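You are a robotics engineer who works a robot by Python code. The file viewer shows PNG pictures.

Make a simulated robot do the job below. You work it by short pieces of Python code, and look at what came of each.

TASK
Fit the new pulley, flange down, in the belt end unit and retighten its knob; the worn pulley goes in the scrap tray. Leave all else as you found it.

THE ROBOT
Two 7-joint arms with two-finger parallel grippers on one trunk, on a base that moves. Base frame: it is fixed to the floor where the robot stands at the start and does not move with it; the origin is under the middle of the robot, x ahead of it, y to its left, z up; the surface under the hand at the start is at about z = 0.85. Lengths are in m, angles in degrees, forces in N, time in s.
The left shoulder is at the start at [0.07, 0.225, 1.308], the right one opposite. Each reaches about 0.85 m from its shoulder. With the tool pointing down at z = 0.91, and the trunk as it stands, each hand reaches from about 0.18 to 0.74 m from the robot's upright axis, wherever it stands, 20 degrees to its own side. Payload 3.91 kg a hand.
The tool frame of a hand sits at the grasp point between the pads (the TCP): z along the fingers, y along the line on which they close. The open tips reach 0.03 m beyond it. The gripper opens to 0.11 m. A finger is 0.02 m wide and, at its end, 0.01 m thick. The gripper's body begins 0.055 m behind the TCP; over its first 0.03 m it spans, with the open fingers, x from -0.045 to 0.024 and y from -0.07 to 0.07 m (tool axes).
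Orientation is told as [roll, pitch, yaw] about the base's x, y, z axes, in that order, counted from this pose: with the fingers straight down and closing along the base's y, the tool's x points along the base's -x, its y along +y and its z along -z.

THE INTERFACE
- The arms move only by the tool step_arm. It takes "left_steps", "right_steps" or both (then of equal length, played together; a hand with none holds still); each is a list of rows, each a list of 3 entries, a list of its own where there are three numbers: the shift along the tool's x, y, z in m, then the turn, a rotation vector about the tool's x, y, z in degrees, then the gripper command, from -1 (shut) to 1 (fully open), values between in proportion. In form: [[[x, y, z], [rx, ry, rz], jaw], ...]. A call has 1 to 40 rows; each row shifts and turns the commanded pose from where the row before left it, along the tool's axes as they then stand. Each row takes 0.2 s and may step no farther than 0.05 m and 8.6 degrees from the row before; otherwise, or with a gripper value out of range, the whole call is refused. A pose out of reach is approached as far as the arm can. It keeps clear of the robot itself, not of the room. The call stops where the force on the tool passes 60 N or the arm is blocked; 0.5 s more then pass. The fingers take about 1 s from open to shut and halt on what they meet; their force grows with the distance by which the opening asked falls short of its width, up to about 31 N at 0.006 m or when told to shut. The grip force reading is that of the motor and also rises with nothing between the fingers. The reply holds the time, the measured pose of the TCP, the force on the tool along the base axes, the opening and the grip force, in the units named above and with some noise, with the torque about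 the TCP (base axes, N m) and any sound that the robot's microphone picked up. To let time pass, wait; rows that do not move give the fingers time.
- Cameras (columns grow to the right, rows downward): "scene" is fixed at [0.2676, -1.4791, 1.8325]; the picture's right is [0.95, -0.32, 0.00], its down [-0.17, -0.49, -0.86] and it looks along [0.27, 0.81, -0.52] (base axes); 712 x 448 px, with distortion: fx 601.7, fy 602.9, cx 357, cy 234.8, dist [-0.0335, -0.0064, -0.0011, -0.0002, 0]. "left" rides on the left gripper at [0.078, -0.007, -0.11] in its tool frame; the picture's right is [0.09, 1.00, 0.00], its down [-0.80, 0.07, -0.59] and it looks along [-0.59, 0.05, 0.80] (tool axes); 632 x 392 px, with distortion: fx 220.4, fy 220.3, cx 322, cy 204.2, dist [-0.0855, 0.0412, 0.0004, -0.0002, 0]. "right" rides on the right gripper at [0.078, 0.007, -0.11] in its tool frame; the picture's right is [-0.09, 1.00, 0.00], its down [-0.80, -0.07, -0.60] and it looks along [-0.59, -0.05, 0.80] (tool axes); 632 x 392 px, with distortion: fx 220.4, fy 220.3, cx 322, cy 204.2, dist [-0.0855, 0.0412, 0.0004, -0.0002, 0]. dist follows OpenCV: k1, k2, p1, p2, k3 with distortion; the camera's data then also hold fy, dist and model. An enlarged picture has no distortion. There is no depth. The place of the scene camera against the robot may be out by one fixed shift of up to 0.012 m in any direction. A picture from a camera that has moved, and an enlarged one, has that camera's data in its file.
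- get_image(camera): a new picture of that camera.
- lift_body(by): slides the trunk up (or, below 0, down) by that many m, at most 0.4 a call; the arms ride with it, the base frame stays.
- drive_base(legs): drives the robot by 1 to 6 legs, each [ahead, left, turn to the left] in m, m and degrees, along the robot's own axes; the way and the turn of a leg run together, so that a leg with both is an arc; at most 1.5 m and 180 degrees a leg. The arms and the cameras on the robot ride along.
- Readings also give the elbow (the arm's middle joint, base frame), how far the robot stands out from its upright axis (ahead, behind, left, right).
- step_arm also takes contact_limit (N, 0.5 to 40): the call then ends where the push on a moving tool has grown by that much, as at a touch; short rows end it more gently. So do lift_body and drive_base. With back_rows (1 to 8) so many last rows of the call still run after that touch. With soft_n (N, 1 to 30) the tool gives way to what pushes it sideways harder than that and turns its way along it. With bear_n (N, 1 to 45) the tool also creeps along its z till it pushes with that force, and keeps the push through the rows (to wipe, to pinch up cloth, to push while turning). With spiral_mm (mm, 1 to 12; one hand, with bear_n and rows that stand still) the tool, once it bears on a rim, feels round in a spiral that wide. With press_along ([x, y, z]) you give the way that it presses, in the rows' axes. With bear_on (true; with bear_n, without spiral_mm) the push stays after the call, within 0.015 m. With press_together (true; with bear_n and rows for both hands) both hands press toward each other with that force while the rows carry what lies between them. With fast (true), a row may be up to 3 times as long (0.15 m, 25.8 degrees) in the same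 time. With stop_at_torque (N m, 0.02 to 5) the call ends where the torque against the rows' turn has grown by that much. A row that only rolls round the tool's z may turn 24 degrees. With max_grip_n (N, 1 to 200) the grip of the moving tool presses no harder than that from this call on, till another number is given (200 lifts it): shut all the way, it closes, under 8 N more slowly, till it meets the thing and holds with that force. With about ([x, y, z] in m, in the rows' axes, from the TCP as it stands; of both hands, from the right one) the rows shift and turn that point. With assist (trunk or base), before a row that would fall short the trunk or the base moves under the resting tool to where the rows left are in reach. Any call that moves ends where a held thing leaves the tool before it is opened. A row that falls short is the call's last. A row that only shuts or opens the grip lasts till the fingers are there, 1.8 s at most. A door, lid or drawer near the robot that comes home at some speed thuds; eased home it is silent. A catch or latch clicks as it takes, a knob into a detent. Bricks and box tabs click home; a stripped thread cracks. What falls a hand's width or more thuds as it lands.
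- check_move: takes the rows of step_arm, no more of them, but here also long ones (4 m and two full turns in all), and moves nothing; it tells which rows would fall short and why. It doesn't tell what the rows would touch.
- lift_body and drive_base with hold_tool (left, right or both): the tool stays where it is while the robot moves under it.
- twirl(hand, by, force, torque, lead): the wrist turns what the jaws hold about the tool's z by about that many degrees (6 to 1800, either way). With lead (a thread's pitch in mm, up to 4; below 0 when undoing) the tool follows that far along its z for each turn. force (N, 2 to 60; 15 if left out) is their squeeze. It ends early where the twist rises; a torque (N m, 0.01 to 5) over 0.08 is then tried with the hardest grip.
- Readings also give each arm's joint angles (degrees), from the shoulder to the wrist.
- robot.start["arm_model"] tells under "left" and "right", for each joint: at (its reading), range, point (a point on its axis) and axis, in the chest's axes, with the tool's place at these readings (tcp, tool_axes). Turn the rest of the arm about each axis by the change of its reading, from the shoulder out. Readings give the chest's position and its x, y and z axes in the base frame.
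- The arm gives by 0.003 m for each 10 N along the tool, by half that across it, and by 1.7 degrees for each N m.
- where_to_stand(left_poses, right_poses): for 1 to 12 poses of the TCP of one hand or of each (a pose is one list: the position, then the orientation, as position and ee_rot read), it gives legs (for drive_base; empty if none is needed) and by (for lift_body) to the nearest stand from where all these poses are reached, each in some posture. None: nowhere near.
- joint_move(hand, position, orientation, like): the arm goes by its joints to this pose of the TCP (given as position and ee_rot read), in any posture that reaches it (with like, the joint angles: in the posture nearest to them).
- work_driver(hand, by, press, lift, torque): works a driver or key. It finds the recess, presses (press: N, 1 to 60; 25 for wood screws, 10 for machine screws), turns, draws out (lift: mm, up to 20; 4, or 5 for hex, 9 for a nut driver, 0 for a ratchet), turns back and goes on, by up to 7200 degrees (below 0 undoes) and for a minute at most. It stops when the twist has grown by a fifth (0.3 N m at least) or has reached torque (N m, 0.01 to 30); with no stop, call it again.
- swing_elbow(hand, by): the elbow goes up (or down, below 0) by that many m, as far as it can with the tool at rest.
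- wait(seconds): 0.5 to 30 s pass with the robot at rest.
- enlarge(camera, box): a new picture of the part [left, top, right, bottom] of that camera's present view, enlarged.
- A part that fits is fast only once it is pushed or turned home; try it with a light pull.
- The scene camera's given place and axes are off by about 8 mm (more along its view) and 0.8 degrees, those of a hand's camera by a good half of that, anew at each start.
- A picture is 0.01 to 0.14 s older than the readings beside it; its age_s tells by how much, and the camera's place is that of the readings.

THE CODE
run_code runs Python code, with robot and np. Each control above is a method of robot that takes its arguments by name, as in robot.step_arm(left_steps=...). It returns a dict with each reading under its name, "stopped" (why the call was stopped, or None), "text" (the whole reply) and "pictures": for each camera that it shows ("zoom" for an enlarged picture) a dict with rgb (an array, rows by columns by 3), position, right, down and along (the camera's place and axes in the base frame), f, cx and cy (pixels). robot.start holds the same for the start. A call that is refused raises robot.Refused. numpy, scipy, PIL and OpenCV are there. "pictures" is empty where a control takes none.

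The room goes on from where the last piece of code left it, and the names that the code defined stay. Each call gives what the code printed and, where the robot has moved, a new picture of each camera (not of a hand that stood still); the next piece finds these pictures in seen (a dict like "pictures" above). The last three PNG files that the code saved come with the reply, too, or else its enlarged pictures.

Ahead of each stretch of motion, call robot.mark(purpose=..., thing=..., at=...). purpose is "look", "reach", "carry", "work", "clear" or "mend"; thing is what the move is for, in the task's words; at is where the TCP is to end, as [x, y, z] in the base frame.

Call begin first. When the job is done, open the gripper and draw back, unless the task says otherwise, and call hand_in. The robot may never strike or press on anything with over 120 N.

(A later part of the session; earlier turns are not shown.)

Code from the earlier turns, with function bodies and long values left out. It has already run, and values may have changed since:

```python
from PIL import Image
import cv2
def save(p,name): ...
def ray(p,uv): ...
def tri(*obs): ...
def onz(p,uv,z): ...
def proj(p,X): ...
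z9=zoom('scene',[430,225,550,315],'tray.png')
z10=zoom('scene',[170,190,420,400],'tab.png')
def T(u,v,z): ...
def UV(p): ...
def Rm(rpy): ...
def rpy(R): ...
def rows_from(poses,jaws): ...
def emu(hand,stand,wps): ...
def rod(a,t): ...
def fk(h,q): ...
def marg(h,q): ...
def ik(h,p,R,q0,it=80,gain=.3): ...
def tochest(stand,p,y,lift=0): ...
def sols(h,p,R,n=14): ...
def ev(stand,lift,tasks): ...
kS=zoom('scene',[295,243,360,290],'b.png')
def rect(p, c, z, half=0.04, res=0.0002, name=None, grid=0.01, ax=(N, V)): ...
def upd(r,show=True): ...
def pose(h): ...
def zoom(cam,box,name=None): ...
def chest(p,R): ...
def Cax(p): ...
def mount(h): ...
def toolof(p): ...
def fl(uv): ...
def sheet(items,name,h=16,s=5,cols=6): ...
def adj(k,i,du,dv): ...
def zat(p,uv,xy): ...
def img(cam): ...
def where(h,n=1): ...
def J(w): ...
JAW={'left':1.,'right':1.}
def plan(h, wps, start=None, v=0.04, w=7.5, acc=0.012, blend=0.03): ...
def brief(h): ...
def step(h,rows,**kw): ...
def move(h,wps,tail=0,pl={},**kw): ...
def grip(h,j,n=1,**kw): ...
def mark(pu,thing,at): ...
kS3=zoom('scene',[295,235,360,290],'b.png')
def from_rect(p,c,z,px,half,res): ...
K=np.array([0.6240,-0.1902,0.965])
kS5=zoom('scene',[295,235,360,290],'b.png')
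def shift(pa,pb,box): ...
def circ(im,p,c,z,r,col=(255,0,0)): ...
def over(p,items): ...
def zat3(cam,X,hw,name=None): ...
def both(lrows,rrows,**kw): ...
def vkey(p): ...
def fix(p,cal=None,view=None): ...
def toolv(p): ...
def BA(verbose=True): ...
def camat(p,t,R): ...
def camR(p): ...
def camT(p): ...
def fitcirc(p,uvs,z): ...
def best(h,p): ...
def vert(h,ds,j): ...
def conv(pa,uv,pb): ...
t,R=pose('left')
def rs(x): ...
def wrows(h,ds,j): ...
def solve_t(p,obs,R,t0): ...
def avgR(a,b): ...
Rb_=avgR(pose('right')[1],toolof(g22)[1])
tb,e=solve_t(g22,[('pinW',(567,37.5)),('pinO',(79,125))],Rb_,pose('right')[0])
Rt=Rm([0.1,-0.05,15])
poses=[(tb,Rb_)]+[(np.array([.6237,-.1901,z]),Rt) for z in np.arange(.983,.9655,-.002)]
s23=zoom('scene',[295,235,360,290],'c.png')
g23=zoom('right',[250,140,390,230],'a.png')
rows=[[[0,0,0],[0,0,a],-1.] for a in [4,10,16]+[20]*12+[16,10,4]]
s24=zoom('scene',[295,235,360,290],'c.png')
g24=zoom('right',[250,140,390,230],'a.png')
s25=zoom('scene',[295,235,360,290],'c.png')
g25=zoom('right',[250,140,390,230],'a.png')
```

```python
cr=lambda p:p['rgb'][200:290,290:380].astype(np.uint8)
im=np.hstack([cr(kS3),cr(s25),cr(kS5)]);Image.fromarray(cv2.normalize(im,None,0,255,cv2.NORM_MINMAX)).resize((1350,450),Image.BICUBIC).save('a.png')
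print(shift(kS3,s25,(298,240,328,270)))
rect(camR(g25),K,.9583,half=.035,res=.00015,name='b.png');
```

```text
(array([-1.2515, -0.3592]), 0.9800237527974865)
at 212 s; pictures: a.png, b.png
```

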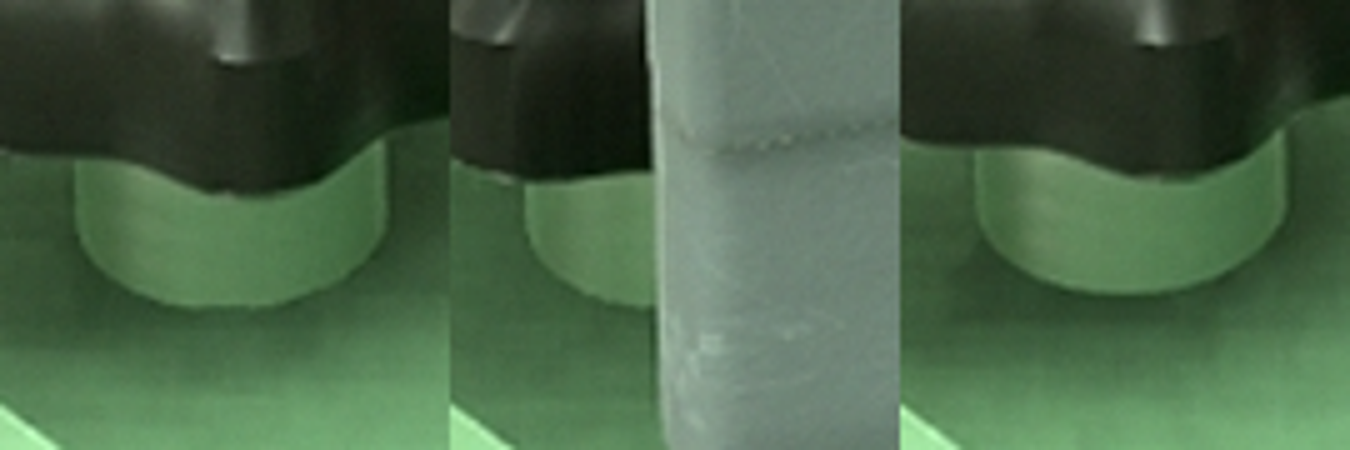

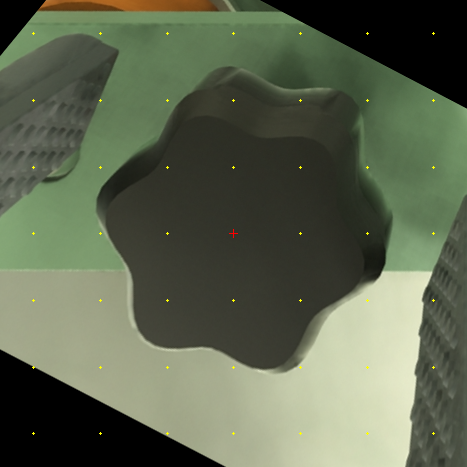

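```python
JAW['right']=J(.066)
END=T(.52,-.64,1.07)
mark('clear','knob of the belt end unit',END)
p=pose('right')[0]
rows,_=plan('right',[(p+[0,0,.065],None,J(.075)),(END,[0,0,150],1.)],v=.035,acc=.008,blend=.02)
t=robot.check_move(right_steps=rows)['text'];print(t);assert 'every' in t
step('right',rows)
f1=zoom('scene',[295,243,360,290],'a.png');f2=zoom('scene',[430,225,550,315],'b.png');f3=zoom('scene',[170,190,420,400],'c.png')
print('plate',shift(kS,f1,(400,280,600,410)),'torch',shift(z10,f3,(480,220,580,335)),'tray',shift(z9,f2,(170,250,440,380)))
```

```text
right hand would fall short: row 10, 11 (row 10: joint 4, 5 at its end (1 is at the shoulder); short by 0.02 m and 2.0 degrees; the last pose is in reach with the trunk moved by 0.05 m; with assist the robot looks for a place from which the rows are in reach)
Traceback (most recent call last):
  File "code59", line 6, in <module>
    t=robot.check_move(right_steps=rows)['text'];print(t);assert 'every' in t
                                                                 ^^^^^^^^^^^^
AssertionError
at 212 s; pictures: scene
```

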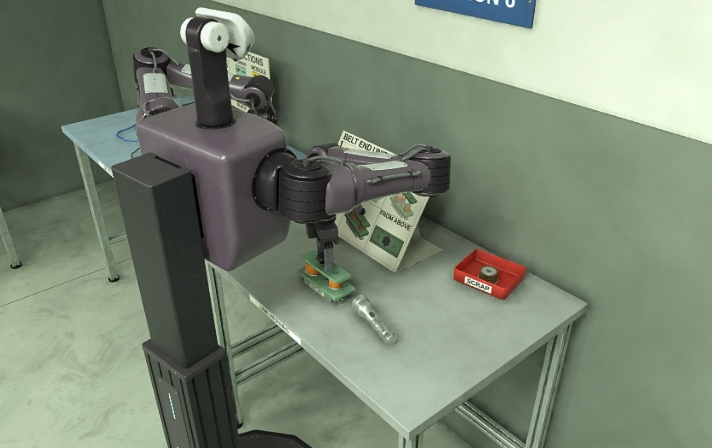

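```python
for END,yaw in [(T(.60,-.60,1.06),140),(T(.62,-.62,1.04),135),(T(.54,-.44,1.09),170)]:
    rows,_=plan('right',[(p+[0,0,.065],None,J(.075)),(END,[0,0,yaw],1.)],v=.03,acc=.007,blend=.02)
    t=robot.check_move(right_steps=rows)['text'];print(t)
    if 'every' in t: break
assert 'every' in t
mark('clear','knob of the belt end unit',END)
step('right',rows)
f1=zoom('scene',[295,243,360,290],'a.png');f2=zoom('scene',[430,225,550,315],'b.png');f3=zoom('scene',[170,190,420,400],'c.png')
print('plate',shift(kS,f1,(400,280,600,410)),'torch',shift(z10,f3,(480,220,580,335)),'tray',shift(z9,f2,(170,250,440,380)))
```

```text
every row is in reach
right t 215.7 p [0.777, -0.3447, 1.0589] r [-0.2, 0.1, 140.0] F [-0.6, 0.2, 0.6] T [0.0, 0.0, 0.01] w 0.11 0.0 q [120.4, 60.5, -120.4, 128.9, -78.3, 8.6, 46.5] stop None
   ["right joints allow a turn about the tool's z of: [120.0, -220.0]"]
plate (array([-0.1935, -0.7301]), 0.9553786985706051) torch (array([-0.0789,  0.0458]), 0.9652117827595273) tray (array([0.0112, 0.0235]), 0.9705518683060135)
at 216 s; pictures: scene, right, a.png, b.png, c.png
```

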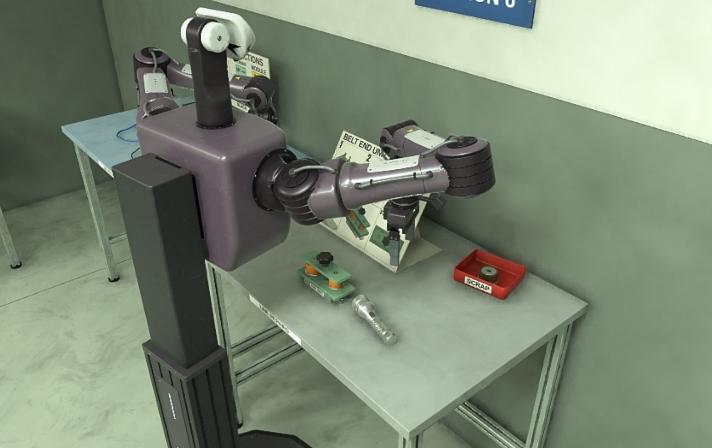

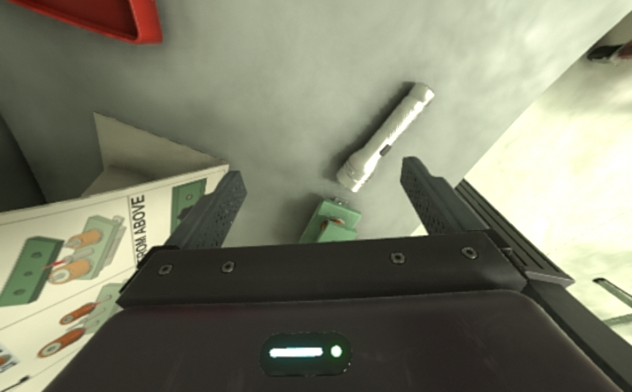

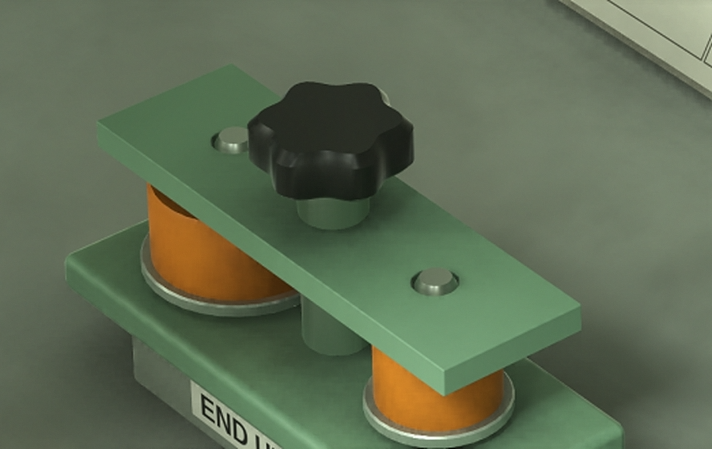

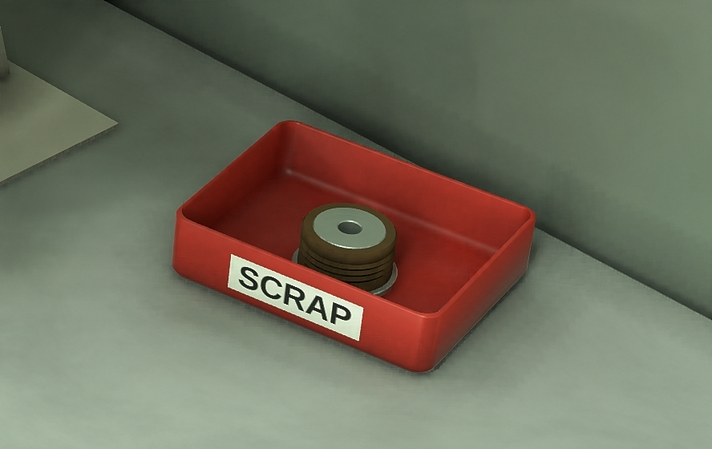

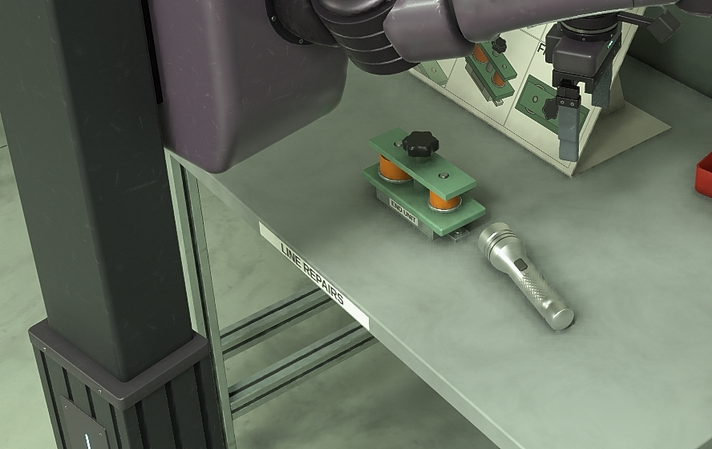

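Request:
hand_in()

```text
Handed in.
```

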